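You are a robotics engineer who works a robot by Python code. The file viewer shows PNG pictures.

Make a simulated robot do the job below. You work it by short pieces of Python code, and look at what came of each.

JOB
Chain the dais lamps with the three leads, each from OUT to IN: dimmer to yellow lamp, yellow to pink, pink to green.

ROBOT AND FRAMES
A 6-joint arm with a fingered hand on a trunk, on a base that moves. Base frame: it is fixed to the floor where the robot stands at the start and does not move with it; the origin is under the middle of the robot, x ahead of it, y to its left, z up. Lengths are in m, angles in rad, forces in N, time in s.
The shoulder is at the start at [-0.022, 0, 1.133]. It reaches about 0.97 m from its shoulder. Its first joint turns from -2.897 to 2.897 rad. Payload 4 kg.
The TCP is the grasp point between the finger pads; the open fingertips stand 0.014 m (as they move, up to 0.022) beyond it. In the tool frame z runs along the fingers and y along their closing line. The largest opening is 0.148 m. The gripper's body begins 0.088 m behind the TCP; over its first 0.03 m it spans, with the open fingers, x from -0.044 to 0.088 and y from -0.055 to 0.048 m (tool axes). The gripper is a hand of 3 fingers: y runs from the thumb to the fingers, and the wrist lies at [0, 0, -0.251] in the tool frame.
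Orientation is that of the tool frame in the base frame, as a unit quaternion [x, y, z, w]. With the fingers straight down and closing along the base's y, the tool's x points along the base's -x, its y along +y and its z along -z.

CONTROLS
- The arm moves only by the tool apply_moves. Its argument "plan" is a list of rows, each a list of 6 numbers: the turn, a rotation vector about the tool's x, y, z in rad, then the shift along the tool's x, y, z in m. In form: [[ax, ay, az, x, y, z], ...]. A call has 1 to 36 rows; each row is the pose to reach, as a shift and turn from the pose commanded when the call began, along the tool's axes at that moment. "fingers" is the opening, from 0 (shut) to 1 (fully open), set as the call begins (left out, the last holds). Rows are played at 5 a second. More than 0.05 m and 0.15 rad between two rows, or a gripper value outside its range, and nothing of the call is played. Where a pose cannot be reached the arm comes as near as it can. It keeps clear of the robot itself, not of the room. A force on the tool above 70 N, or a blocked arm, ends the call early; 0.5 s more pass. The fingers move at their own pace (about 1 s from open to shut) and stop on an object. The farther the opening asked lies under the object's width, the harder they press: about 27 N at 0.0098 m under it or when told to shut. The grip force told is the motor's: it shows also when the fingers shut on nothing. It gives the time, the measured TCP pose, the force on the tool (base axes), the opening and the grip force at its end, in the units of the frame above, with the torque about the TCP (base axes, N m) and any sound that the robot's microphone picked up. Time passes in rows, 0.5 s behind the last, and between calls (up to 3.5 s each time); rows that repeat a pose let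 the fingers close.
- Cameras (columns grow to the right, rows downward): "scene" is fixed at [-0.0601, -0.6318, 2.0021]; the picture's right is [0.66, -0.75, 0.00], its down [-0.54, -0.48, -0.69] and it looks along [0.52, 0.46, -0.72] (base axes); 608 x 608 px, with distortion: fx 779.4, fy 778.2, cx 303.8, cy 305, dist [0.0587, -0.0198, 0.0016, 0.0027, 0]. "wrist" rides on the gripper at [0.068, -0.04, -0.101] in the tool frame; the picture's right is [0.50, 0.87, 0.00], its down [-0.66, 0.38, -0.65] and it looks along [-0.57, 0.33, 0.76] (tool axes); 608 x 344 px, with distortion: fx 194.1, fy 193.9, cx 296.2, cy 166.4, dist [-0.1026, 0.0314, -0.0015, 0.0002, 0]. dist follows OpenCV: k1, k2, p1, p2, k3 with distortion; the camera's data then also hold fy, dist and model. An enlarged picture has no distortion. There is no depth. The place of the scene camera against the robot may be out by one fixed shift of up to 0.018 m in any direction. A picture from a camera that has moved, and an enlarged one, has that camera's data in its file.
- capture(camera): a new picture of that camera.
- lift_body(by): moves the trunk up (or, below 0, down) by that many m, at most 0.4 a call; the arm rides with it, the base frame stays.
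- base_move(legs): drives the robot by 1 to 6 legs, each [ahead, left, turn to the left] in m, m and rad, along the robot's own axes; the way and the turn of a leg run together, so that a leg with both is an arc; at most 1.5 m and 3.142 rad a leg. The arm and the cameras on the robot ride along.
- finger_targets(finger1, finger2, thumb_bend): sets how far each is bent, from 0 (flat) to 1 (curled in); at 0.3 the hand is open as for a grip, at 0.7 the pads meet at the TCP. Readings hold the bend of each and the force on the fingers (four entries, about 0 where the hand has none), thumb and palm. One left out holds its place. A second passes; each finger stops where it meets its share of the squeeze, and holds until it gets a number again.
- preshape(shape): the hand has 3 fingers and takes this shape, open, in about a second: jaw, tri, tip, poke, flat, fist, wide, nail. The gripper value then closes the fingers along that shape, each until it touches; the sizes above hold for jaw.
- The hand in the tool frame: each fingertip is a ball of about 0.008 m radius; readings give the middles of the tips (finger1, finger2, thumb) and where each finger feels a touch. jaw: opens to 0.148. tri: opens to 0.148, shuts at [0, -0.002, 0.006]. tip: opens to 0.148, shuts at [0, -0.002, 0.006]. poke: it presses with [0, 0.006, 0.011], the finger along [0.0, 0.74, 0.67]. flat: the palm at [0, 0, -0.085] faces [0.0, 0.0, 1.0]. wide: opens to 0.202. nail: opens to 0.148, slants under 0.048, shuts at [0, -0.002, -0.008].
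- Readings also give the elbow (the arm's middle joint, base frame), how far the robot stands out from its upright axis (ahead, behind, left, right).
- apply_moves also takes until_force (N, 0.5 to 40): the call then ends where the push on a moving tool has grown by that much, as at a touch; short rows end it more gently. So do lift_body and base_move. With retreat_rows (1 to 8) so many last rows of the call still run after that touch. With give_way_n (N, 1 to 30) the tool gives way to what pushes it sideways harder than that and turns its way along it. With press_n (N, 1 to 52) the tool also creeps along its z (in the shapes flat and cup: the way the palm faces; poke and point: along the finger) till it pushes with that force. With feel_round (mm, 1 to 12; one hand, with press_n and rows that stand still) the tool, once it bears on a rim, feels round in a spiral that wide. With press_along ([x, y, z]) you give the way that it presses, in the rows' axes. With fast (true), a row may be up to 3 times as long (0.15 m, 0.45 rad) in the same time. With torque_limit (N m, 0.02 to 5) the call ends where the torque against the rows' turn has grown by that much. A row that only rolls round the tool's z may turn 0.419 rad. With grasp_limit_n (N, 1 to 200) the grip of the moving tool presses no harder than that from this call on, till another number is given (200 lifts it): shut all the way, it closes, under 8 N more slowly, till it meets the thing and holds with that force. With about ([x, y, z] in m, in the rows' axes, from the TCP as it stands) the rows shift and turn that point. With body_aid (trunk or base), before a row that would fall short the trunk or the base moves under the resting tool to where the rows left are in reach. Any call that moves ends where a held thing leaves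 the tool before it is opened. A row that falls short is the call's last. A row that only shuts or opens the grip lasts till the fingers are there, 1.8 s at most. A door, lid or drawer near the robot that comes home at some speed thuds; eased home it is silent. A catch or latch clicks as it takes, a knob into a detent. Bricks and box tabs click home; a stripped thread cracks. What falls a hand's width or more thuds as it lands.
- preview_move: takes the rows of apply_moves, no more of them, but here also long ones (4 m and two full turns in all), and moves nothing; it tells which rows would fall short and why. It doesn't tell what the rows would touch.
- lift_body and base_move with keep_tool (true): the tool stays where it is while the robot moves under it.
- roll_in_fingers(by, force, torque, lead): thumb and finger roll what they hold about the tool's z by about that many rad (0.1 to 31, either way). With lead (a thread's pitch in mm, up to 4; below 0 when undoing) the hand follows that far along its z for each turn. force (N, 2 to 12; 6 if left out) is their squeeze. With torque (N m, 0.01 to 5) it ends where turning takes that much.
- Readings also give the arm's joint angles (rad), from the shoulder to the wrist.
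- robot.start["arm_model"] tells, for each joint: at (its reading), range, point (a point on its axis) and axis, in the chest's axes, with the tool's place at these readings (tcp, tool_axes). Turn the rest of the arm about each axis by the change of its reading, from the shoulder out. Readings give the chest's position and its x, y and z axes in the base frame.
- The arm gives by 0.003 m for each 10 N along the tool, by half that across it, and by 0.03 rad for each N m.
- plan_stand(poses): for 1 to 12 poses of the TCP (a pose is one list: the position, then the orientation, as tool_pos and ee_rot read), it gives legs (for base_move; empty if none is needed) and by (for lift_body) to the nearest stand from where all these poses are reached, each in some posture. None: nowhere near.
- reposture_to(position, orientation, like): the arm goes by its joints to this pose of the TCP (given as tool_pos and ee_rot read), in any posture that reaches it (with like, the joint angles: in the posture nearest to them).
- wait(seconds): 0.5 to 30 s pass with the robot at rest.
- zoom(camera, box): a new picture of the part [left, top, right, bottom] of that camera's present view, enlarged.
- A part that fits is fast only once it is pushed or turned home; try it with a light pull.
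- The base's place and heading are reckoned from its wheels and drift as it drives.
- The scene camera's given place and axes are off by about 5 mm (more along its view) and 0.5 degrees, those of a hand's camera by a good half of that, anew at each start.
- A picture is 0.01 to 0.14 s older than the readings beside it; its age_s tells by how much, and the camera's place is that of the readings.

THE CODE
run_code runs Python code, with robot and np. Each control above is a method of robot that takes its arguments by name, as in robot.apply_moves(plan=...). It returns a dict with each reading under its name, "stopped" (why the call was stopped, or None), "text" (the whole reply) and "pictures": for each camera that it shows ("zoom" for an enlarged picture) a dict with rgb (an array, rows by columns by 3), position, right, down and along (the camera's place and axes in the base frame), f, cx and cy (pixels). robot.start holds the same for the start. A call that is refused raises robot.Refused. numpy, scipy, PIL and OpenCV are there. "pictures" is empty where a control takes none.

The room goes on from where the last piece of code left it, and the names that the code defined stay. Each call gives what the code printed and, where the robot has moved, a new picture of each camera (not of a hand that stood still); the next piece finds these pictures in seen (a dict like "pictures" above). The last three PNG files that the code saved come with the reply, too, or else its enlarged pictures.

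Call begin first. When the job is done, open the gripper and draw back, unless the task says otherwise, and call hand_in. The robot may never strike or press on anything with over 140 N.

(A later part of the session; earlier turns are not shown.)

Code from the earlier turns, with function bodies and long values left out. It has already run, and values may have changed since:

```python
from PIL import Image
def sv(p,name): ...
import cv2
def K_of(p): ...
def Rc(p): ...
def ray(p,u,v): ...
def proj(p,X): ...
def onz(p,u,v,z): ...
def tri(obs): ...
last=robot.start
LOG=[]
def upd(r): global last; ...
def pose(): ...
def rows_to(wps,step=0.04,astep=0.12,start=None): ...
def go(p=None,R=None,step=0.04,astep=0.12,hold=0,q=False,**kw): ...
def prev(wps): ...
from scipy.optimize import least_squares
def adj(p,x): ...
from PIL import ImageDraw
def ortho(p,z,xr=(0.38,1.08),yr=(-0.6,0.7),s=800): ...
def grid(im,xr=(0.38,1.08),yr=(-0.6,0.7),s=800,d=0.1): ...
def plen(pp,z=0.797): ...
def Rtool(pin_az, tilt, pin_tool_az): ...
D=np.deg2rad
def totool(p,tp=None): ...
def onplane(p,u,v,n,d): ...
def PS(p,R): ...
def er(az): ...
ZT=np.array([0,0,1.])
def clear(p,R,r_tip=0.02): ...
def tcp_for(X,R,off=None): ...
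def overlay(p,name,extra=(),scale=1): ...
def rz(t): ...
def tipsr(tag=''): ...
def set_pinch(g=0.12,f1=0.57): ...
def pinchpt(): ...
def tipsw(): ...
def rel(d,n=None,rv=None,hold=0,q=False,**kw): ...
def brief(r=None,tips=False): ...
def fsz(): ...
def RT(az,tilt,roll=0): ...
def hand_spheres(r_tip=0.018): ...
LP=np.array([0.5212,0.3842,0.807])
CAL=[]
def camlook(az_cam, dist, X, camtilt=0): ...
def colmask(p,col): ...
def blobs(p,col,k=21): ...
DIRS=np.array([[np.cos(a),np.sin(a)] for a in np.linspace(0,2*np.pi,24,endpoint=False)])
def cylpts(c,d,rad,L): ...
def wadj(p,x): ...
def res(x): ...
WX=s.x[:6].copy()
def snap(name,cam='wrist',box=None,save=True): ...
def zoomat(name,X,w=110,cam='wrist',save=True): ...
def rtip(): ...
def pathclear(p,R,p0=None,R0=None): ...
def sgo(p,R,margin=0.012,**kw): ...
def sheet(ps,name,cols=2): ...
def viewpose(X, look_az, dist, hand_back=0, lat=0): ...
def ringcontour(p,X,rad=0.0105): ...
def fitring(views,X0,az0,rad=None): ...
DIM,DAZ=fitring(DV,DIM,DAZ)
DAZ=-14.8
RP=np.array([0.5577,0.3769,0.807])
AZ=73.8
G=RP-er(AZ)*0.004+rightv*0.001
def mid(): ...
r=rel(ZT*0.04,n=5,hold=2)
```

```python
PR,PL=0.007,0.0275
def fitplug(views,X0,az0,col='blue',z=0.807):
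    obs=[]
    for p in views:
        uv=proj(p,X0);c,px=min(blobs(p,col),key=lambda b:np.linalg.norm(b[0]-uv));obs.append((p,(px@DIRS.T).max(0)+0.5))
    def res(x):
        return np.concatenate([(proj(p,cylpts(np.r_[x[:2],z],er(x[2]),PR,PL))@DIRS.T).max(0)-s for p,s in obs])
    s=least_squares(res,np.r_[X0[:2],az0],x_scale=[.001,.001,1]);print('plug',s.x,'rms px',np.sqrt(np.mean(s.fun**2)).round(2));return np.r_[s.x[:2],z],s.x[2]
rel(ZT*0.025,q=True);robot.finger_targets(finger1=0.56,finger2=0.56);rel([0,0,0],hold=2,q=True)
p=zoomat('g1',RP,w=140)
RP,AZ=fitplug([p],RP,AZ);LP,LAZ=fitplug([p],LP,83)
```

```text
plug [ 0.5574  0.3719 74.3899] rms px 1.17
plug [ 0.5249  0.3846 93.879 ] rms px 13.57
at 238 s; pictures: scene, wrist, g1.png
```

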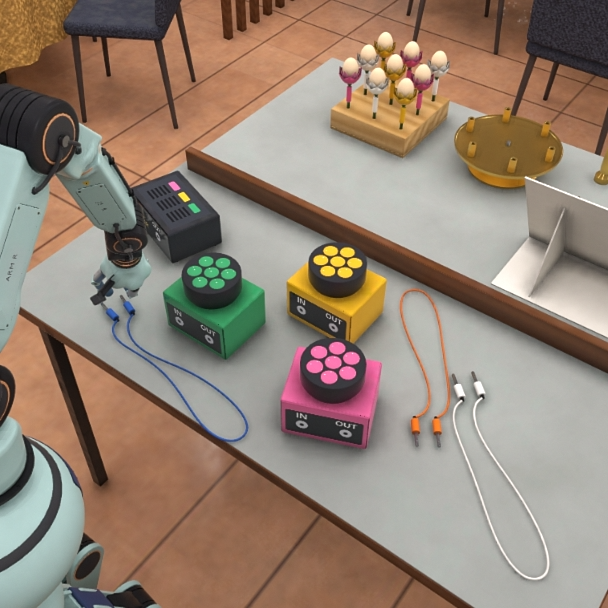

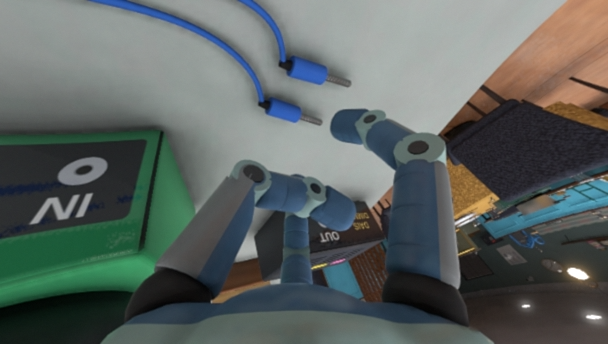

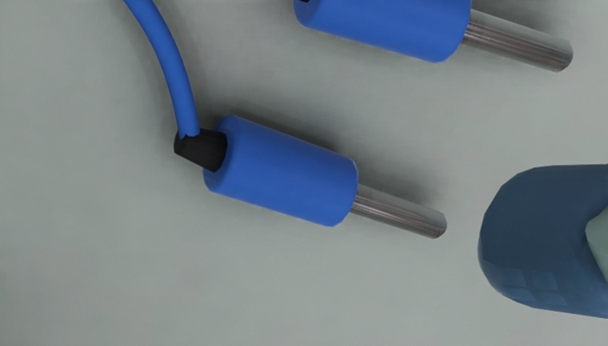

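```python
import re
def touch():
    m=re.search(r'touch: (.*)',last['text']);return m.group(1) if m else ''
def st(tag=''):
    r=last;print(tag,'t',r['time'],'z',r['tool_pos'][2],'F',r['force'],'tips',rz(r['fingertips'])[:2],'ff',[r['finger forces'][i] for i in(0,1,4)],touch(),r['stopped'] or '')
def descend(P0,az,tilt,back=0.003,lat=0.0,b=0.635,f=2.0):
    robot.finger_targets(finger1=b,finger2=b);upd(robot.wait(seconds=0.5))
    R=RT(az,tilt);G=P0-er(az)*back-er(az+90)*lat
    sgo(tcp_for(G+ZT*0.026,R),R,step=0.02,hold=3,margin=0.008)
    e=G+er(az)*0.002-mid();e[2]=0.8195-mid()[2]
    rel(e,n=4,hold=2,q=True)
    e=G+er(az)*0.002-mid();e[2]=0;print('err',e)
    r=rel(e*0.7+ZT*-0.005,n=3,hold=1,q=True)
    r=rel(ZT*-0.009,n=12,until_force=f,q=True);st('touch');print(tipsw()[:2],'G',G)
descend(RP,AZ,20,back=0.002,lat=0.0005,f=3.0)
for b in (0.65,0.66,0.668):
    r=upd(robot.finger_targets(finger1=b,finger2=b));st(b)
g1=zoomat('g1',RP,w=140,save=False)
rel(ZT*0.005,n=3,hold=2,q=True);st('lift')
g2=zoomat('g2',RP,w=140,save=False)
for i in range(4):
    upd(robot.wait(seconds=2));st('wait')
g3=zoomat('g3',RP,w=140,save=False);sheet([g1,g2,g3],'g.png')
```

```text
err [-0.0018  0.0008  0.    ]
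t 245.2 pos [0.555, 0.3593, 0.8123] F [0.8, -1.3, 1.4] T [0.04, -0.05, -0.03] w 0.036 gf 0.7
   >> touch: [-, [-0.0185, 0.005, 0.0148], -]
   >> stopped in row 9: the force on the tool changed by as much as was asked; the commanded pose now lies on the row's line, as far along as the tool got
touch t 245.2 z 0.8123 F [0.8, -1.3, 1.4] tips [(0.0212, 0.0057), (0.0204, 0.0058)] ff [0.2, 1.8, 0.0] [-, [-0.0185, 0.005, 0.0148], -] stopped in row 9: the force on the tool changed by as much as was asked; the commanded pose now lies on the row's line, as far along as the tool got
[[0.5408 0.376  0.8107]
 [0.5752 0.3654 0.8102]] G [0.5574 0.3698 0.807 ]
0.65 t 246.6 z 0.8113 F [0.1, -0.5, 0.2] tips [(0.0211, 0.005), (0.0184, 0.0041)] ff [0.0, 0.0, 0.1]  
0.66 t 247.9 z 0.8114 F [0.3, 0.1, -0.6] tips [(0.0185, 0.0045), (0.019, 0.0045)] ff [1.5, 1.4, 0.1] [[0.0073, 0.0123, 0.0053], [-0.0069, 0.0123, 0.006], -] 
0.668 t 249.3 z 0.8136 F [0.2, 1.6, 5.0] tips [(0.0175, 0.0072), (0.0171, 0.0076)] ff [3.8, 2.6, 0.1] [[0.0151, 0.0065, 0.0142], [-0.0128, 0.0054, 0.0136], -] 
t 250.5 pos [0.5556, 0.3603, 0.8148] F [0.3, -0.3, 0.0] T [0.0, 0.0, -0.04] w 0.0361 gf 1.6
   >> touch: [[0.0078, 0.0198, 0.0085], [-0.006, 0.0207, 0.0086], -]
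   >> stopped in row 2: the held thing left the tool; the commanded pose is now the measured one
lift t 250.5 z 0.8148 F [0.3, -0.3, 0.0] tips [(0.0266, 0.0063), (0.0237, 0.007)] ff [0.8, 0.8, 0.1] [[0.0078, 0.0198, 0.0085], [-0.006, 0.0207, 0.0086], -] stopped in row 2: the held thing left the tool; the commanded pose is now the measured one
wait t 252.5 z 0.8151 F [-1.3, -0.3, 1.1] tips [(0.0187, 0.0072), (0.0144, 0.0068)] ff [1.4, 1.3, 0.0] [[0.009, 0.0116, 0.0088], [-0.0053, 0.009, 0.0095], -] 
wait t 254.5 z 0.8151 F [-0.7, 0.3, 0.6] tips [(0.0187, 0.0072), (0.0144, 0.0068)] ff [1.5, 1.4, 0.1] [[0.0089, 0.0115, 0.0091], [-0.0048, 0.0085, 0.0088], -] 
wait t 256.5 z 0.8151 F [-0.1, 0.2, 0.9] tips [(0.0187, 0.0072), (0.0144, 0.0068)] ff [1.5, 1.4, 0.1] [[0.0088, 0.0114, 0.0084], [-0.0043, 0.0091, 0.0089], -] 
wait t 258.5 z 0.8151 F [0.1, -1.0, -0.2] tips [(0.0187, 0.0072), (0.0144, 0.0068)] ff [1.6, 1.5, 0.1] [[0.0093, 0.0107, 0.0091], [-0.0047, 0.0091, 0.0088], -]
at 258 s; pictures: scene, wrist, g.png
```

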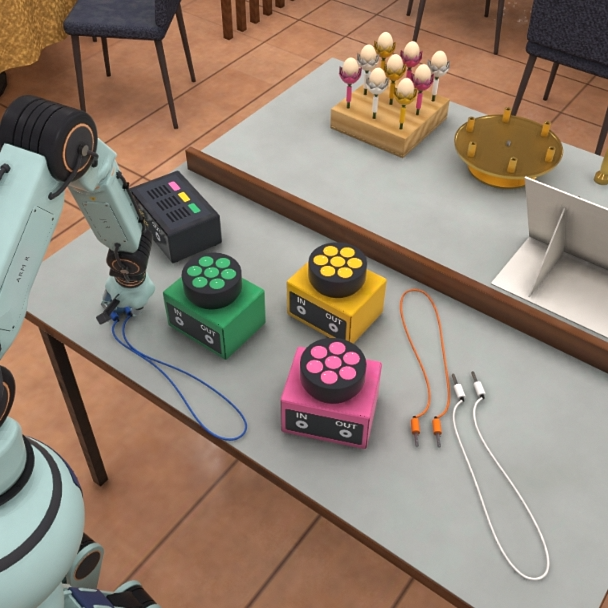

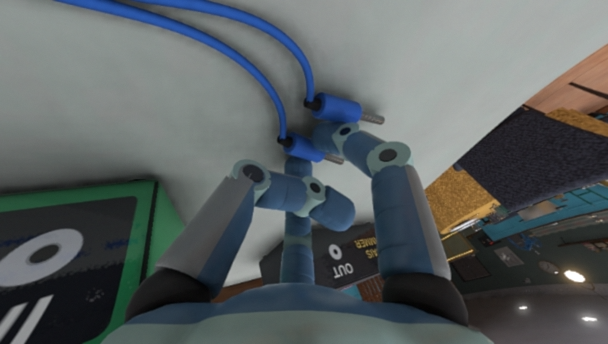

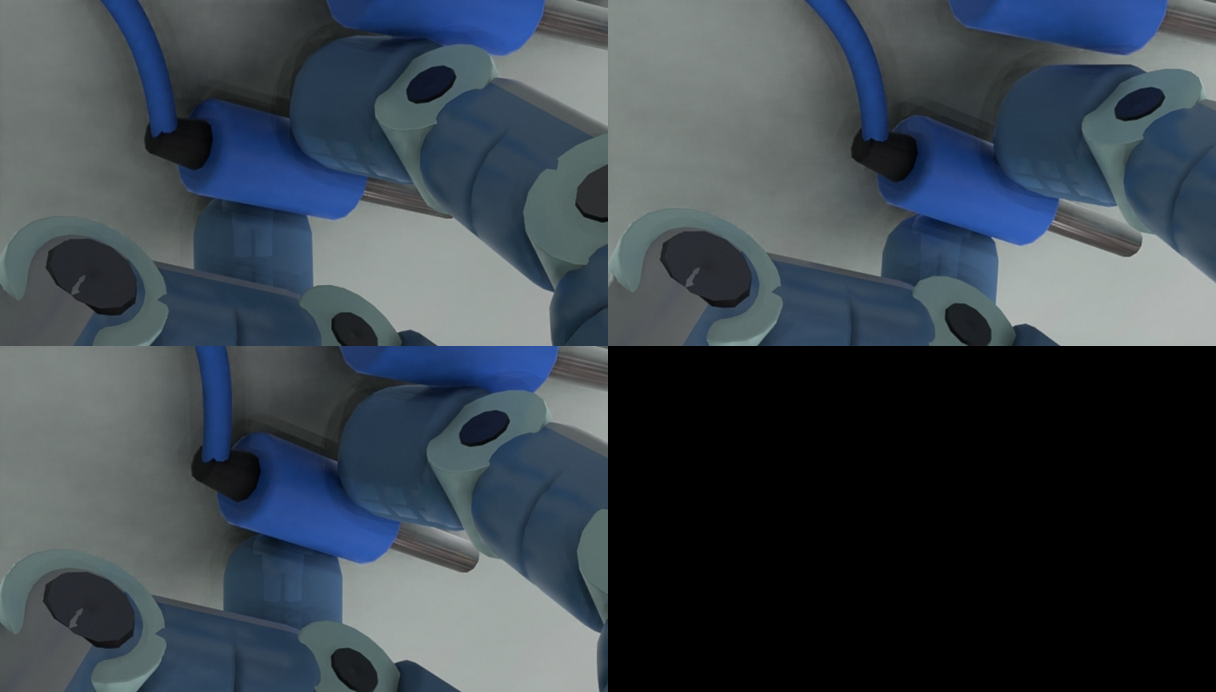

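```python
for r in LOG:
    if 227<r['time']<236 or r['time']>244: 
        m=re.search(r'touch: (.*)',r['text']);print(r['time'],r['bend'],r['fingertips'][:2],r['finger forces'][:2],m.group(1) if m else '')
```

```text
227.4 [0.63, 0.63, 1.0] [[0.0182, 0.0111, 0.0064], [-0.0179, 0.0105, 0.0052]] [0.0, 0.1] 
228.2 [0.65, 0.65, 1.0] [[0.0158, 0.0091, 0.0064], [-0.0154, 0.0091, 0.0059]] [0.0, 0.0] 
229.5 [0.66, 0.66, 1.0] [[0.0134, 0.0072, 0.0066], [-0.0139, 0.0067, 0.0055]] [2.6, 2.3] [[0.0083, 0.0054, 0.0083], [-0.0072, 0.007, 0.007], -]
230.5 [0.66, 0.66, 1.0] [[0.012, 0.006, 0.0079], [-0.0132, 0.0062, 0.0087]] [11.2, 9.8] [[0.0077, 0.0054, 0.0111], [-0.0082, 0.0053, 0.0089], -]
231.6 [0.67, 0.66, 1.0] [[0.012, 0.006, 0.0079], [-0.0134, 0.0056, 0.0088]] [11.4, 15.6] [[0.0071, 0.0048, 0.0088], [-0.0086, 0.0035, 0.0108], -]
232.4 [0.67, 0.66, 1.0] [[0.0116, 0.0044, 0.0071], [-0.0131, 0.0046, 0.0089]] [7.6, 9.4] [[0.0071, 0.0045, 0.0084], [-0.0086, 0.0031, 0.0098], -]
234.2 [0.68, 0.67, 1.0] [[0.0128, 0.0019, 0.0059], [-0.0141, 0.0029, 0.0064]] [6.3, 6.4] [[0.0064, 0.002, 0.0075], [-0.0085, 0.0017, 0.0076], -]
235.1 [0.72, 0.71, 1.0] [[0.0049, 0.0011, 0.0029], [-0.0068, 0.0017, 0.0037]] [0.0, 0.1] 
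245.2 [0.63, 0.63, 1.0] [[0.0181, 0.011, 0.0057], [-0.0178, 0.0099, 0.0058]] [0.2, 1.8] [-, [-0.0185, 0.005, 0.0148], -]
246.6 [0.64, 0.65, 1.0] [[0.0173, 0.012, 0.005], [-0.0152, 0.0103, 0.0041]] [0.0, 0.0] 
247.9 [0.65, 0.65, 1.0] [[0.0141, 0.0119, 0.0045], [-0.0136, 0.0133, 0.0045]] [1.5, 1.4] [[0.0073, 0.0123, 0.0053], [-0.0069, 0.0123, 0.006], -]
249.3 [0.65, 0.65, 1.0] [[0.014, 0.0105, 0.0072], [-0.0145, 0.009, 0.0076]] [3.8, 2.6] [[0.0151, 0.0065, 0.0142], [-0.0128, 0.0054, 0.0136], -]
250.5 [0.61, 0.63, 1.0] [[0.0161, 0.0212, 0.0063], [-0.0121, 0.0204, 0.007]] [0.8, 0.8] [[0.0078, 0.0198, 0.0085], [-0.006, 0.0207, 0.0086], -]
252.5 [0.63, 0.66, 1.0] [[0.0139, 0.0125, 0.0072], [-0.0115, 0.0087, 0.0068]] [1.4, 1.3] [[0.009, 0.0116, 0.0088], [-0.0053, 0.009, 0.0095], -]
254.5 [0.63, 0.66, 1.0] [[0.0139, 0.0125, 0.0072], [-0.0115, 0.0087, 0.0068]] [1.5, 1.4] [[0.0089, 0.0115, 0.0091], [-0.0048, 0.0085, 0.0088], -]
256.5 [0.63, 0.66, 1.0] [[0.0139, 0.0125, 0.0072], [-0.0115, 0.0087, 0.0068]] [1.5, 1.4] [[0.0088, 0.0114, 0.0084], [-0.0043, 0.0091, 0.0089], -]
258.5 [0.63, 0.66, 1.0] [[0.0139, 0.0125, 0.0072], [-0.0115, 0.0087, 0.0068]] [1.6, 1.5] [[0.0093, 0.0107, 0.0091], [-0.0047, 0.0091, 0.0088], -]
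at 258 s; pictures: none, as the robot has not moved
```

```python
def st(tag=''):
    r=last;print(tag,'t',r['time'],'z',r['tool_pos'][2],'F',r['force'],'tips',r['fingertips'][:2],'ff',[r['finger forces'][i] for i in(0,1,4)],touch(),(r['stopped'] or '')[:60])
def rel(d,n=None,rv=None,hold=0,q=False,**kw):
    t,R=pose();d=np.array(d,float);n=n or max(1,int(np.ceil(np.linalg.norm(d)/0.01)))
    dl=R.inv().apply(d);rl=np.zeros(3) if rv is None else R.inv().apply(rv)
    rows=[[float(x) for x in np.r_[rl*i/n,dl*i/n]] for i in range(1,n+1)];rows+= [rows[-1]]*hold
    r=upd(robot.apply_moves(plan=rows,**kw))
    if not q: brief(r)
    elif r['stopped']: print('  STOP:',r['stopped'][:90])
    return r
rel(ZT*0.006,n=3,hold=2,q=True);st('lift')
gs=[zoomat('g1',mid(),w=140,save=False)]
for b in (0.675,0.685):
    upd(robot.finger_targets(finger1=b,finger2=b));st(b)
    for i in range(3): upd(robot.wait(seconds=2));st('  wait')
    gs.append(zoomat('g1',mid(),w=140,save=False))
sheet(gs,'g.png')
```

```text
lift t 259.6 z 0.8203 F [0.1, 0.2, -0.2] tips [[0.0139, 0.0125, 0.0072], [-0.0115, 0.0087, 0.0068]] ff [1.1, 1.2, 0.0] [[0.009, 0.0111, 0.0086], [-0.0054, 0.0091, 0.0093], -] 
0.675 t 260.5 z 0.8203 F [-0.4, 0.4, -0.6] tips [[0.01, 0.0029, 0.0059], [-0.0139, 0.0079, 0.0066]] ff [5.4, 5.2, 0.1] [[0.0051, 0.0036, 0.0094], [-0.0099, 0.0053, 0.008], -] 
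  wait t 262.6 z 0.8203 F [-0.6, -0.1, 0.8] tips [[0.0105, 0.0037, 0.0049], [-0.0129, 0.0091, 0.0059]] ff [5.4, 5.3, 0.0] [[0.006, 0.0063, 0.0089], [-0.0081, 0.0066, 0.0079], -] 
  wait t 264.6 z 0.8203 F [-0.8, -0.5, 0.0] tips [[0.0105, 0.0037, 0.0049], [-0.0129, 0.0091, 0.0059]] ff [5.4, 5.2, 0.0] [[0.0061, 0.0066, 0.0085], [-0.0077, 0.0072, 0.0081], -] 
  wait t 266.6 z 0.8203 F [-0.8, 0.5, -0.3] tips [[0.0105, 0.0037, 0.0049], [-0.0129, 0.0091, 0.0059]] ff [5.4, 5.2, 0.1] [[0.0064, 0.0059, 0.0093], [-0.0084, 0.0069, 0.0071], -] 
0.685 t 267.9 z 0.8206 F [0.8, -0.4, 1.3] tips [[0.0105, 0.0037, 0.0049], [-0.0121, 0.009, 0.0058]] ff [0.8, 0.7, 0.1] [[0.0062, 0.0054, 0.0108], [-0.0059, 0.0081, 0.0114], -] 
  wait t 270.0 z 0.8203 F [0.3, 0.0, -0.7] tips [[0.01, 0.0059, 0.0058], [-0.008, -0.006, 0.0029]] ff [0.1, 0.0, 0.0]  
  wait t 272.1 z 0.8203 F [-0.3, 1.0, -0.4] tips [[0.01, 0.0059, 0.0058], [-0.0091, 0.0055, 0.0067]] ff [0.0, 0.0, 0.0]  
  wait t 274.1 z 0.8203 F [-0.4, 0.1, 0.4] tips [[0.01, 0.0059, 0.0058], [-0.0091, 0.0055, 0.0067]] ff [0.0, 0.1, 0.1]
at 274 s; pictures: scene, wrist, g.png
```

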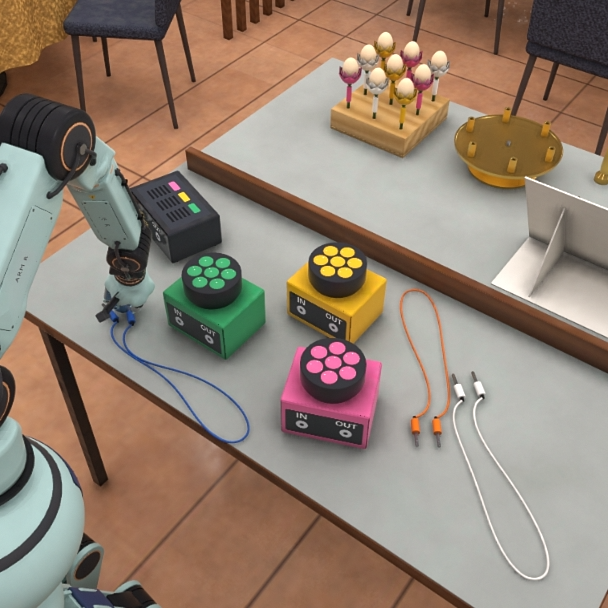

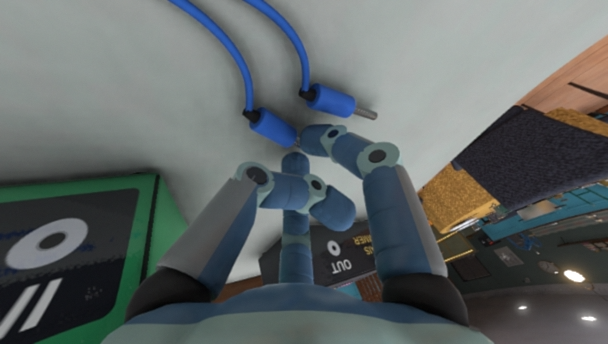

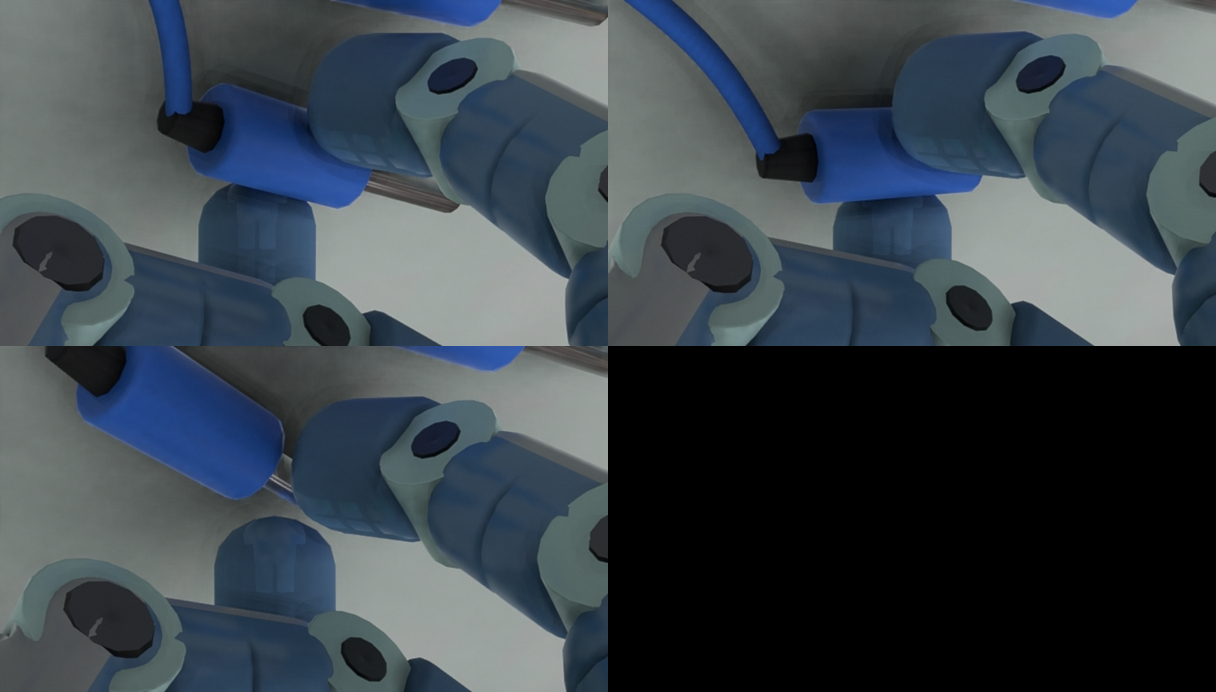

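```python
robot.finger_targets(finger1=0.65,finger2=0.65)
rel(ZT*0.055-er(74)*0.0,q=True);robot.finger_targets(finger1=0.5,finger2=0.5);rel([0,0,0],hold=2,q=True)
p=zoomat('g1',[0.545,0.368,0.807],w=160)
for c,px in blobs(p,'blue'): print(c,onz(p,*c,0.807))
RP,AZ=fitplug([p],np.array([0.557,0.358,0.807]),60);LP,LAZ=fitplug([p],np.array([0.522,0.382,0.807]),83)
```

```text
[388.9804  83.5113] [0.5207 0.3812 0.807 ]
[152.  55.] [0.5233 0.331  0.807 ]
[229.1763 162.8977] [0.543  0.3487 0.807 ]
plug [ 0.5431  0.3488 58.8333] rms px 1.07
plug [ 0.5208  0.3808 79.3696] rms px 1.35
at 279 s; pictures: scene, wrist, g1.png
```

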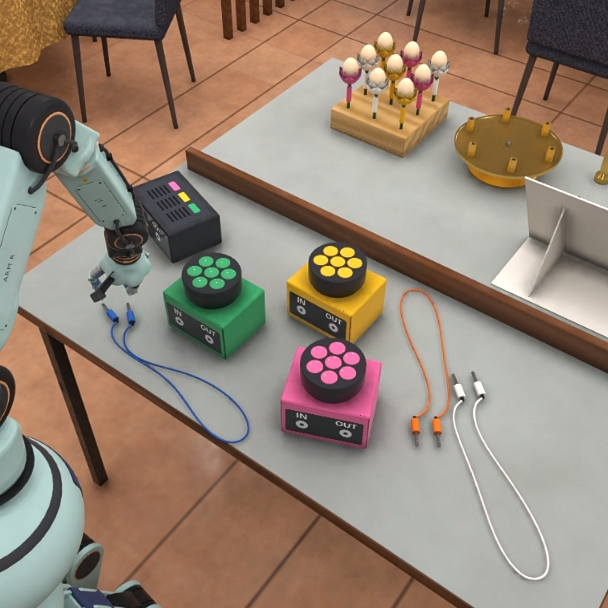

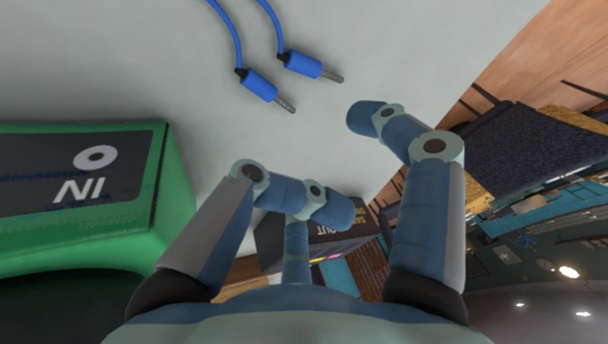

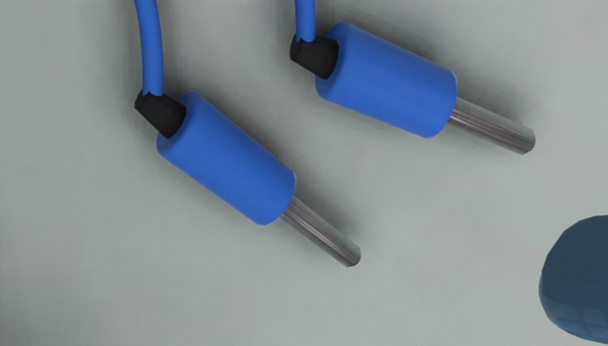

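```python
def descend(P0,az,tilt,back=0.002,lat=0.0,b=0.63,f=1.8,up=0.0008):
    robot.finger_targets(finger1=b,finger2=b);upd(robot.wait(seconds=0.5))
    R=RT(az,tilt);G=P0-er(az)*back-er(az+90)*lat
    sgo(tcp_for(G+ZT*0.028,R),R,step=0.02,hold=3,margin=0.008)
    e=G+er(az)*0.003-mid();e[2]=0.820-mid()[2]
    rel(e,n=4,hold=2,q=True)
    e=G+er(az)*0.003-mid();e[2]=0;print('err',e)
    r=rel(e*0.7+ZT*-0.005,n=3,hold=1,q=True)
    r=rel(ZT*-0.009,n=14,until_force=f,q=True);st('touch')
    rel(ZT*up,n=1,hold=2,q=True);upd(robot.finger_targets(finger1=b+0.003,finger2=b+0.003));st('up');print(tipsw()[:2],'G',G)
def pinch(bs=(0.645,0.655,0.662,0.666,0.67,0.674),fmin=2.2):
    for b in bs:
        r=upd(robot.finger_targets(finger1=b,finger2=b));st(b)
        if min(r['finger forces'][:2])>fmin: break
    return b
descend(LP,LAZ,20)
bq=pinch()
zoomat('g1',mid(),w=140);
```

```text
err [ 0.0013 -0.0004  0.    ]
  STOP: stopped in row 11: the force on the tool changed by as much as was asked; the commanded po
touch t 286.6 z 0.8123 F [0.3, 0.4, 0.9] tips [[0.018, 0.0097, 0.0053], [-0.018, 0.0111, 0.0057]] ff [0.4, 0.1, 0.0] [[0.0189, 0.0061, 0.0146], -, -] stopped in row 11: the force on the tool changed by as much 
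up t 288.4 z 0.8123 F [0.3, -0.8, 0.9] tips [[0.018, 0.0101, 0.0053], [-0.018, 0.0111, 0.0057]] ff [0.0, 0.0, 0.0]  
[[0.5042 0.3828 0.8108]
 [0.5398 0.3773 0.8108]] G [0.5204 0.3788 0.807 ]
0.645 t 289.7 z 0.8125 F [-0.3, -0.2, 0.3] tips [[0.0177, 0.0095, 0.0059], [-0.0169, 0.0102, 0.006]] ff [0.1, 0.1, 0.0]  
0.655 t 290.7 z 0.8119 F [1.5, 0.8, 1.8] tips [[0.0151, 0.0095, 0.0059], [-0.0155, 0.008, 0.0061]] ff [0.1, 1.6, 0.1] [-, [-0.0144, 0.0032, 0.0145], -] 
0.662 t 291.9 z 0.8133 F [0.3, -0.1, 1.0] tips [[0.013, 0.0084, 0.006], [-0.0136, 0.0068, 0.0052]] ff [3.5, 3.7, 0.1] [[0.0071, 0.0069, 0.0076], [-0.0091, 0.0061, 0.0082], -]
at 292 s; pictures: scene, wrist, g1.png
```

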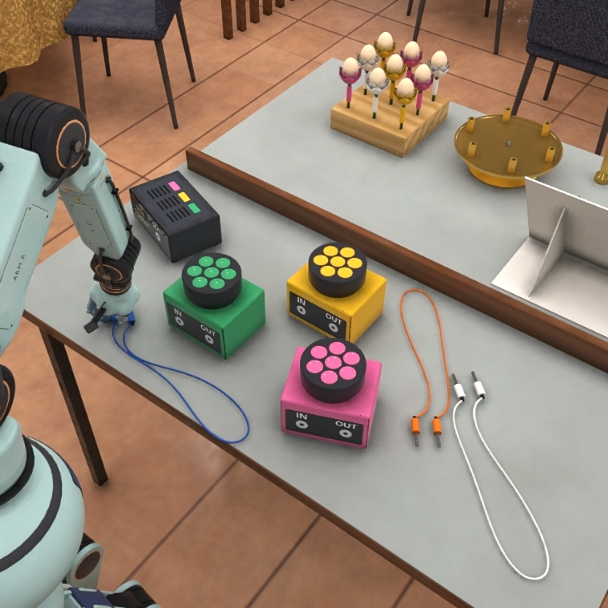

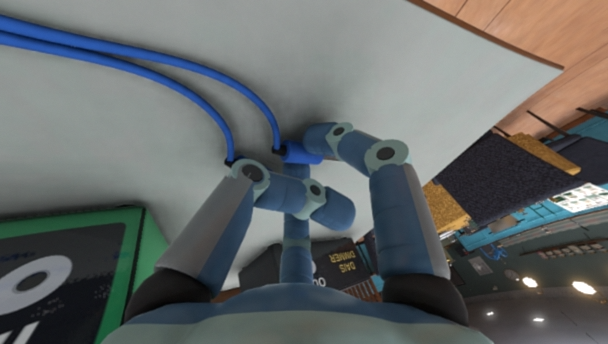

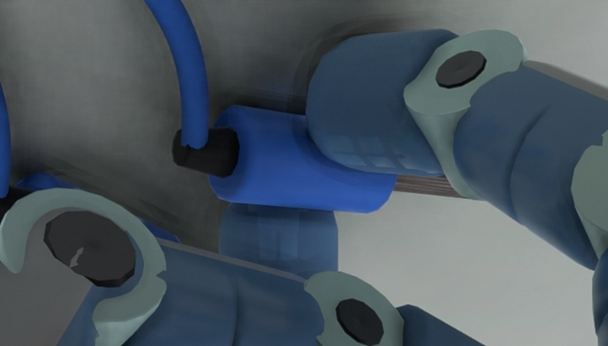

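```python
rel(ZT*0.008,n=4,hold=2,q=True);st('lift')
gs=[zoomat('g1',mid(),w=140,save=False)]
upd(robot.wait(seconds=4));st('wait')
rel(ZT*0.03,n=8,hold=2,q=True);st('lift')
upd(robot.wait(seconds=4));st('wait')
gs.append(zoomat('g1',mid(),w=140,save=False));sheet(gs,'g.png')
zoomat('g2',mid(),w=102,cam='scene');
```

```text
lift t 293.7 z 0.8203 F [0.0, -0.2, -0.6] tips [[0.0145, 0.0082, 0.0065], [-0.0115, 0.009, 0.0074]] ff [2.6, 2.5, 0.0] [[0.0092, 0.0078, 0.0091], [-0.0055, 0.008, 0.009], -] 
wait t 297.7 z 0.8202 F [0.2, 0.2, 0.0] tips [[0.0145, 0.0082, 0.0065], [-0.0115, 0.009, 0.0074]] ff [2.6, 2.5, 0.1] [[0.0085, 0.0082, 0.0087], [-0.006, 0.0067, 0.0095], -] 
lift t 299.7 z 0.8515 F [-0.4, 0.4, 0.5] tips [[0.0145, 0.0082, 0.0065], [-0.0115, 0.009, 0.0074]] ff [2.6, 2.6, 0.0] [[0.0095, 0.0081, 0.0089], [-0.0058, 0.0079, 0.0087], -] 
wait t 303.7 z 0.8513 F [0.5, -0.3, -0.2] tips [[0.0145, 0.0082, 0.0065], [-0.0115, 0.009, 0.0074]] ff [2.5, 2.6, 0.0] [[0.0096, 0.008, 0.0086], [-0.0061, 0.0078, 0.0092], -]
at 304 s; pictures: scene, wrist, g.png, g2.png
```

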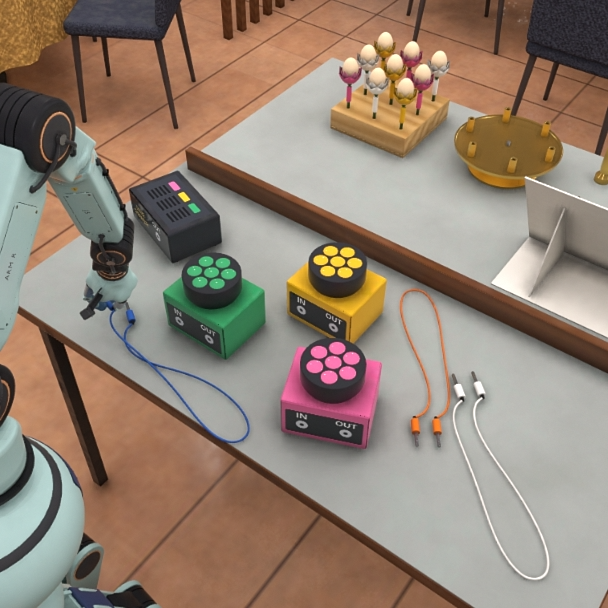

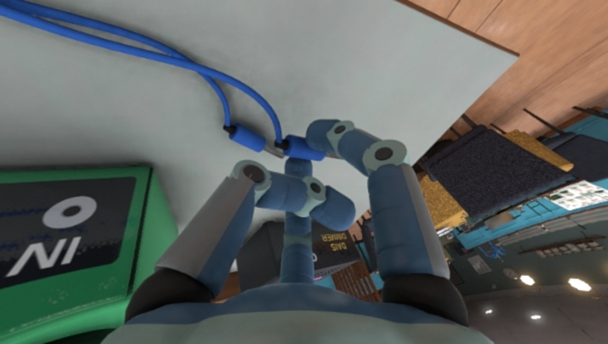

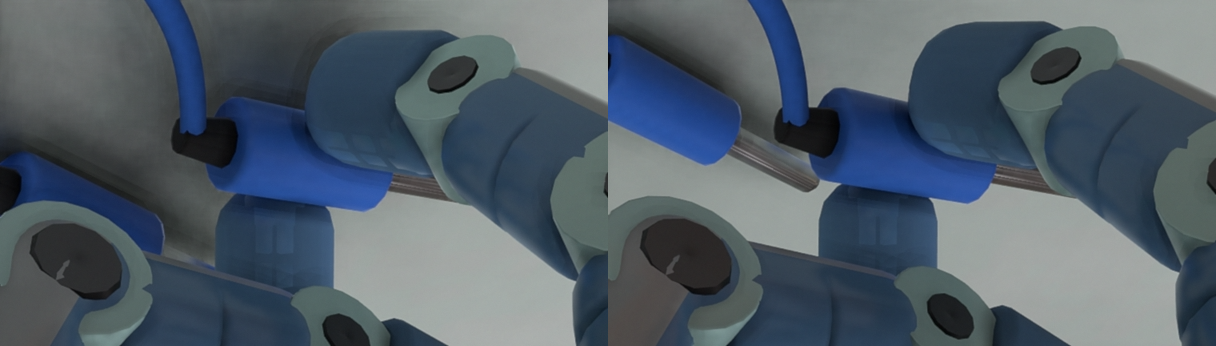

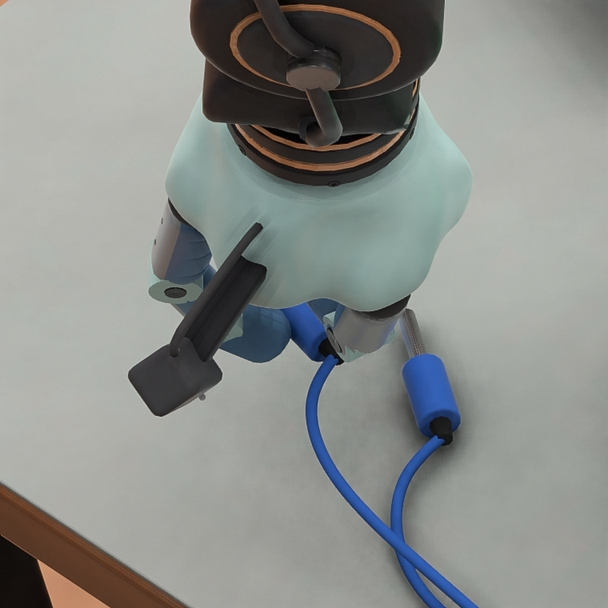

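```python
R=RT(50,20);sgo(tcp_for([0.54,0.45,0.90],R),R,step=0.01,astep=0.04);st()
R=RT(DAZ,20);sgo(tcp_for(DIM-er(DAZ)*0.09+ZT*0.02,R),R,step=0.008,astep=0.04,hold=3);st()
p1=zoomat('g1',mid()+er(DAZ)*0.02,w=140);p2=zoomat('g2',mid()+er(DAZ)*0.02,w=102,cam='scene');
```

```text
t 306.6 z 0.9031 F [-0.6, -0.6, 0.3] tips [[0.0145, 0.0082, 0.0065], [-0.0115, 0.009, 0.0074]] ff [2.5, 2.7, 0.0] [[0.0089, 0.0078, 0.0082], [-0.006, 0.0081, 0.0093], -] 
 t 313.3 z 0.8635 F [0.3, 0.1, -1.8] tips [[0.0145, 0.0082, 0.0065], [-0.0115, 0.009, 0.0074]] ff [2.5, 2.6, 0.0] [[0.0097, 0.0087, 0.0091], [-0.0063, 0.0077, 0.0089], -]
at 313 s; pictures: scene, wrist, g1.png, g2.png
```

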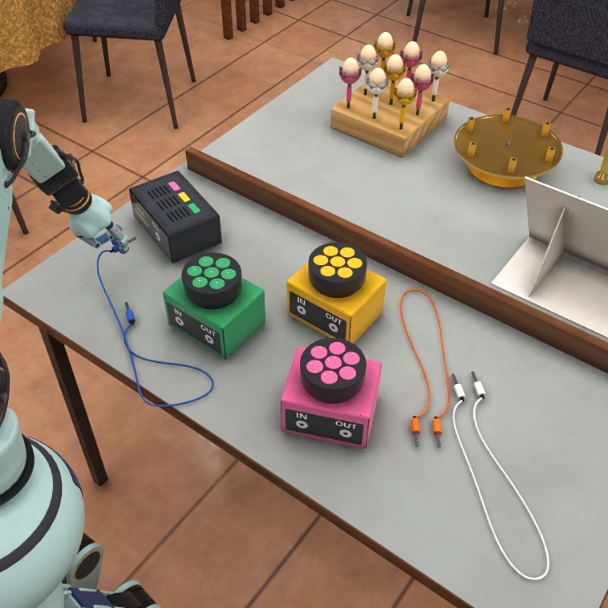

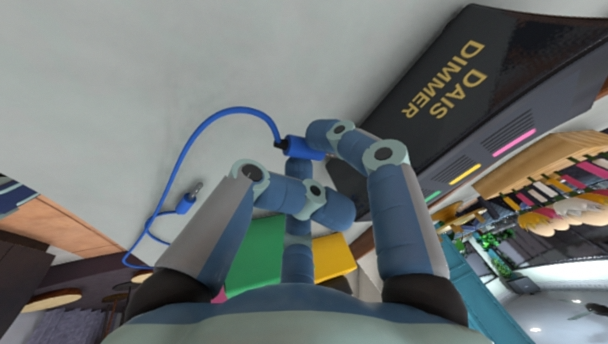

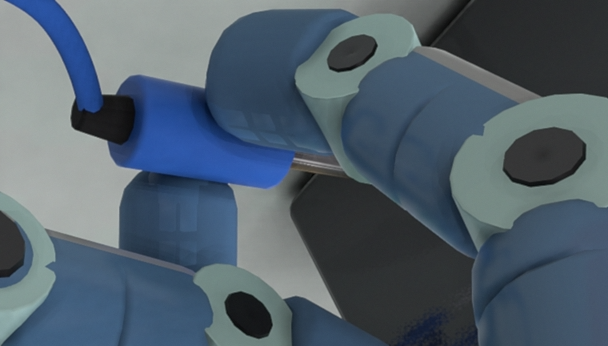

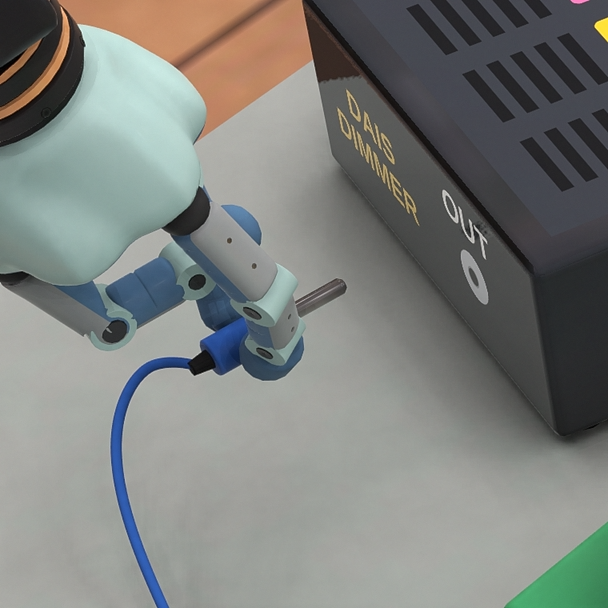

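```python
c2=wadj(CAL[2],WX);L0=np.array([0.5223,0.3818,0.807])
for uv in[(479,452-340),(197,416-340)]: print((onz(c2,*uv,0.807)-L0)@er(83.06))
TIP,BOOT=0.0425,-0.0215
def ringcenter(p,X):
    C=ringcontour(p,X);(u,v),ax,an=cv2.fitEllipse(C.astype(np.float32));return np.array([u,v])
def dirv(az,el): return er(az)*np.cos(D(el))+ZT*np.sin(D(el))
def bodymask(p,X,col):
    uv=proj(p,X);return min(blobs(p,col,k=25),key=lambda b:np.linalg.norm(b[0]-uv))[1]
def fitheld(pw,ps,spts,sock,X0,az0,col='blue',sockuv=None,dirsel=None,px=None):
    px=bodymask(pw,X0,col) if px is None else px;sup=(px@DIRS.T).max(0)+0.5
    ang=np.arange(24)*15;sel=(ang>=30)&(ang<=270) if dirsel is None else dirsel
    if ps is not None:
        sh=(ringcenter(ps,sock) if sockuv is None else np.array(sockuv))-proj(ps,sock);print('scene shift px',sh)
    def res(x):
        d=dirv(x[3],x[4]);out=list((((proj(pw,cylpts(x[:3],d,PR,PL))@DIRS.T).max(0)-sup)/2.5)[sel])
        if ps is not None:
            for s,uv in spts: out+=list((proj(ps,x[:3]+d*s)+sh-uv)/1.5)
        return np.array(out)
    s=least_squares(res,np.r_[X0,az0,0],x_scale=[.001,.001,.001,1,1],loss='soft_l1');x=s.x
    print('fit',x,'res',np.round(s.fun,1));return x[:3],dirv(x[3],x[4])
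def drawplug(p,c,d,name=None,extra=()):
    I=Image.fromarray(np.asarray(p['rgb']).astype(np.uint8));Dr=ImageDraw.Draw(I)
    for Q in (cylpts(c,d,PR,PL),cylpts(c+d*(TIP+PL/2)/2,d,0.003,TIP-PL/2)):
        h=cv2.convexHull(proj(p,Q).astype(np.float32))[:,0];Dr.line([tuple(a) for a in np.r_[h,h[:1]]],fill=(255,255,0))
    for X in extra:
        u,v=proj(p,X);Dr.line([u-5,v,u+5,v],fill=(255,0,255));Dr.line([u,v-5,u,v+5],fill=(255,0,255))
    if name: I.save(name)
    return {'rgb':np.array(I)}
c,d=fitheld(p1,None,[],DIM,mid(),DAZ)
c,d=fitheld(p1,p2,[(TIP-0.0005,(344,284)),(BOOT,(193,367.5))],DIM,mid(),DAZ)
t,R=pose();HC,HD=R.inv().apply(c-t),R.inv().apply(d);print('in hand',HC,HD,np.rad2deg(np.arctan2(HD[2],HD[1])))
drawplug(p1,c,d,'g1.png');
```

```text
0.044271075710485386
-0.021451468373076453
fit [ 0.6413  0.4826  0.8515  5.2167 18.738 ] res [ 0.   0.7  0.7  0.1 -0.8 -1.8 -1.2 -0.5  0.1  0.4  0.7  0.4  0.5  0.3 -0.3 -1.1 -1.9]
scene shift px [-4.4626  3.5134]
fit [ 0.6382  0.4879  0.8571 -8.7123  1.653 ] res [ 2.2  1.4  0.6 -0.4 -1.3 -0.5 -0.6 -0.5  0.1  1.   3.   3.4  1.5  0.6 -0.1 -0.5 -0.7  0.7 -0.4  2.  -5.4]
in hand [0.003  0.0077 0.0096] [0.1047 0.946  0.3068] 17.968947385901433
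at 313 s; pictures: g1.png
```

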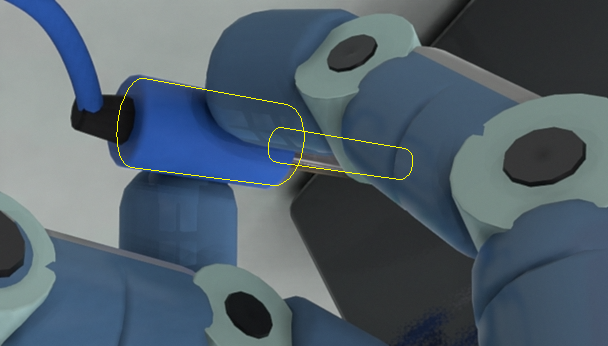

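```python
TIP=0.044
def crop(p,box,s=4,name=None,step=10):
    I=Image.fromarray(np.asarray(p['rgb']).astype(np.uint8)).crop(box);I=I.resize((I.width*s,I.height*s),Image.BICUBIC);Dr=ImageDraw.Draw(I)
    for u in range(-(-box[0]//step)*step,box[2],step):
        x=(u-box[0]+.5)*s;Dr.line([x,0,x,6],fill=(255,0,0))
        if u%(2*step)==0: Dr.text((x-8,7),str(u),fill=(255,0,0))
    for v in range(-(-box[1]//step)*step,box[3],step):
        y=(v-box[1]+.5)*s;Dr.line([0,y,6,y],fill=(255,0,0))
        if v%(2*step)==0: Dr.text((8,y-5),str(v),fill=(255,0,0))
    if name: I.save(name)
    return {'rgb':np.array(I)}
c,d=fitheld(p1,p2,[(TIP-0.0005,(344,284)),(BOOT,(193,367.5))],DIM,mid(),DAZ)
crop(drawplug(p1,c,d),(60,60,380,220),3,'g1.png');crop(p2,(170,255,370,395),5,'g2.png');
```

```text
scene shift px [-4.4626  3.5134]
fit [ 0.638   0.4882  0.8574 -9.2026  0.6673] res [ 2.2  1.3  0.4 -0.6 -1.5 -0.3 -0.6 -0.5  0.1  1.   3.1  3.5  1.5  0.6 -0.1 -0.6 -0.7  2.9 -0.7  0.9 -6.6]
at 313 s; pictures: g1.png, g2.png
```

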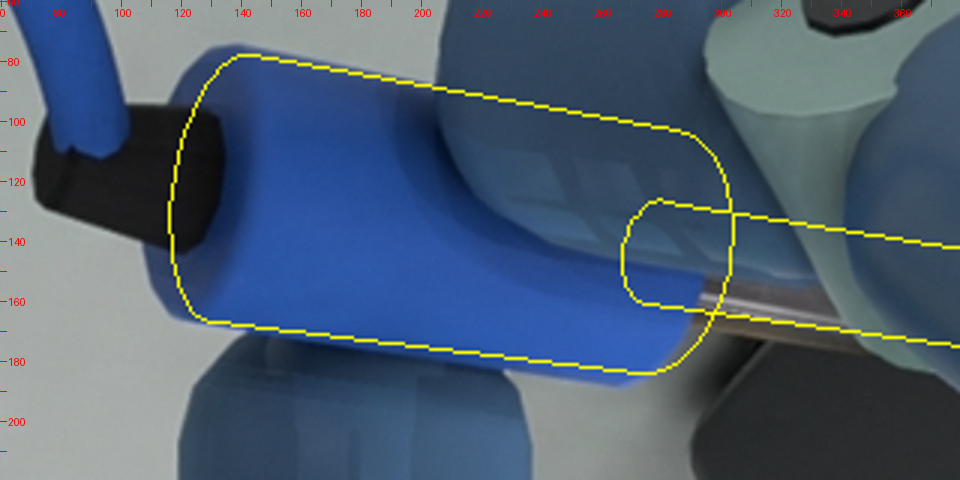

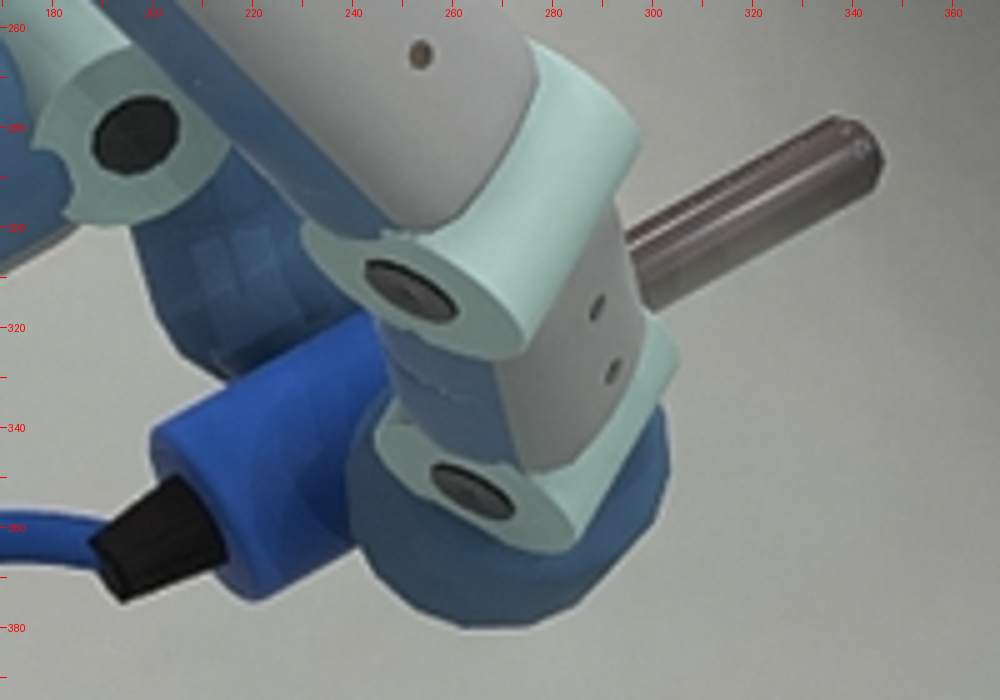

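```python
def linedist(p,uv,c,d):
    o,r=ray(p,*uv);n=np.cross(d,r);n/=np.linalg.norm(n);return (o-c)@n
def shifted(p,sh):
    q=dict(p);q['cx']=p['cx']+sh[0];q['cy']=p['cy']+sh[1];return q
def fit2(pw,ps,edges,points,X0,az0,sh0=(0,0),shs=8.0,px=None,dirsel=None):
    if px is not None:
        sup=(px@DIRS.T).max(0)+0.5;ang=np.arange(24)*15;sel=((ang>=45)&(ang<=150))|((ang>=210)&(ang<=270)) if dirsel is None else dirsel
    def res(x):
        c,d=x[:3],dirv(x[3],x[4]);cams={'w':pw,'s':None if ps is None else shifted(ps,x[5:7])};out=[]
        for k,uv,rad in edges: out.append((abs(linedist(cams[k],uv,c,d))-rad)/(0.0002 if k=='w' else 0.0003))
        for k,s,uv in points: out+=list((proj(cams[k],c+d*s)-uv)/(3 if k=='w' else 1.5))
        if px is not None: out+=list((((proj(pw,cylpts(c,d,PR,PL))@DIRS.T).max(0)-sup)/2.0)[sel])
        return np.r_[out,(x[5:7]-sh0)/shs]
    s=least_squares(res,np.r_[X0,az0,0,sh0],x_scale=[.001,.001,.001,1,1,1,1]);x=s.x
    print('fit',x,'\n res',np.round(s.fun,1));return x[:3],dirv(x[3],x[4]),x[5:7]
ed=[('w',(292,169),0.003),('w',(340,177),0.003),('w',(150,76),PR),('w',(203,85.5),PR),('w',(135,168.5),PR),('w',(255,187),PR),
('s',(298,299.3),0.003),('s',(333,279),0.003),('s',(303,315.5),0.003),('s',(342,294),0.003),('s',(203,339),PR),('s',(240,317.5),PR),('s',(226,372.5),PR),('s',(239,365),PR)]
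po=[('s',TIP,(344.5,282.5)),('s',BOOT,(191,368.3))]
c,d,sh=fit2(p1,p2,ed,po,c,-10,sh0=(-4.5,3.5),px=bodymask(p1,c,'blue'))
t,R=pose();HC,HD=R.inv().apply(c-t),R.inv().apply(d);print('in hand',HC,HD,np.rad2deg(np.arctan2(HD[2],HD[1])))
crop(drawplug(p1,c,d),(60,60,380,220),3,'g1.png');
print('socket by scene ray with this shift, on face plane',onplane(shifted(p2,sh),*ringcenter(p2,DIM),er(DAZ),DIM@er(DAZ)),DIM)
```

```text
fit [ 0.6381  0.4877  0.857  -8.5521  4.4756 -9.5024  9.2708] 
 res [ 0.7  0.3  1.6  3.2  1.8  1.3 -0.   0.7  0.1  0.5  0.7  1.6  1.3  1.1 -0.4  0.3  0.7 -0.2  2.4  1.8  0.9 -0.  -1.3 -1.1 -0.5  0.5  2.1  1.3  0.6  0.1 -0.1
 -0.6  0.7]
in hand [0.0027 0.0077 0.0097] [0.1069 0.9598 0.2595] 15.128711804185299
socket by scene ray with this shift, on face plane [0.723  0.4575 0.8507] [0.7245 0.4634 0.8433]
at 313 s; pictures: g1.png
```

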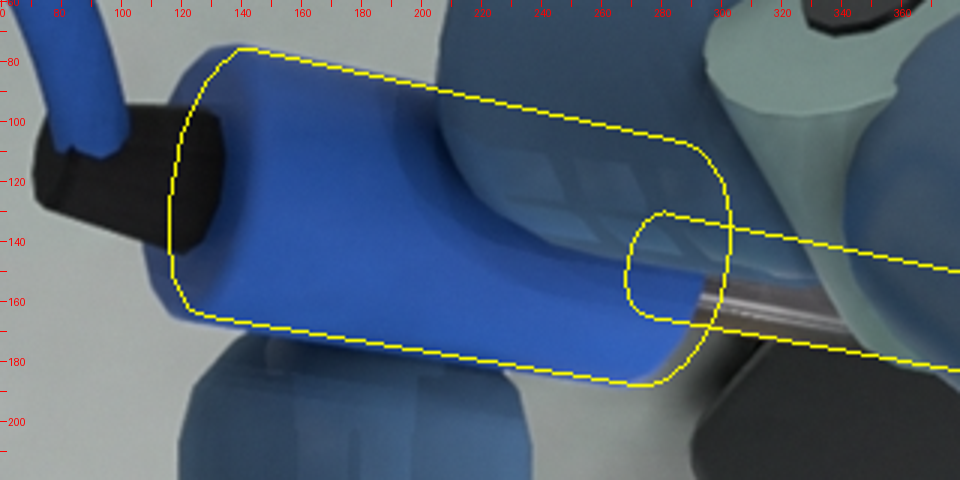

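```python
def fit3(pw,ps,edges,points,rims,X0,az0,sh0=(0,0),shs=8.0,prior=None):
    def res(x):
        c,d=x[:3],dirv(x[3],x[4]);cams={'w':pw,'s':None if ps is None else shifted(ps,x[5:7])};out=[]
        for k,uv,rad in edges: out.append((abs(linedist(cams[k],uv,c,d))-rad)/(0.0002 if k=='w' else 0.0003))
        for k,s,uv in points: out+=list((proj(cams[k],c+d*s)-uv)/(3 if k=='w' else 1.5))
        for k,s,uv in rims:
            Q=cylpts(c+d*s,d,PR,0)[:48];U=proj(cams[k],Q);out.append(cv2.pointPolygonTest(U.astype(np.float32)*1.0,(float(uv[0]),float(uv[1])),True)/2.0)
        if prior is not None: out+=list(prior(c,d))
        return np.r_[out,(x[5:7]-sh0)/shs]
    s=least_squares(res,np.r_[X0,az0,0.5,sh0],x_scale=[.001,.001,.001,1,1,1,1],diff_step=None,jac=lambda x:np.array([(res(x+e)-res(x-e))/(2*e.sum()) for e in np.diag([1e-4]*3+[.2]*4)]).T);x=s.x
    print('fit',x,'\n res',np.round(s.fun,1));return x[:3],dirv(x[3],x[4]),x[5:7]
ri=[('w',-PL/2,(118,88)),('w',-PL/2,(108,148)),('w',-PL/2,(113,161)),('w',-PL/2,(127,78)),('w',PL/2,(293,155)),('w',PL/2,(286,173)),('w',PL/2,(277,183))]
c,d,sh=fit3(p1,p2,ed,po,ri,c,-10,sh0=(-4.5,3.5))
t,R=pose();HC,HD=R.inv().apply(c-t),R.inv().apply(d);print('in hand',HC,HD,np.rad2deg(np.arctan2(HD[2],HD[1])))
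crop(drawplug(p1,c,d),(60,60,380,220),3,'g1.png');
print('socket by scene ray with this shift, on face plane',onplane(shifted(p2,sh),*ringcenter(p2,DIM),er(DAZ),DIM@er(DAZ)),DIM)
```

```text
fit [ 0.6358  0.4891  0.858  -8.6552  4.677  -1.6546 10.1322] 
 res [ 0.4 -0.2  0.6  2.4  1.8  0.8 -0.1  0.6  0.2  0.6  0.7  1.6  1.2  1.  -0.4  0.2  0.5 -0.1  0.5  0.3 -0.1  1.1  0.9  0.6  0.6  0.4  0.8]
in hand [0.0035 0.0055 0.0078] [0.1051 0.9609 0.2562] 14.927703417319757
socket by scene ray with this shift, on face plane [0.725  0.4652 0.8453] [0.7245 0.4634 0.8433]
at 313 s; pictures: g1.png
```

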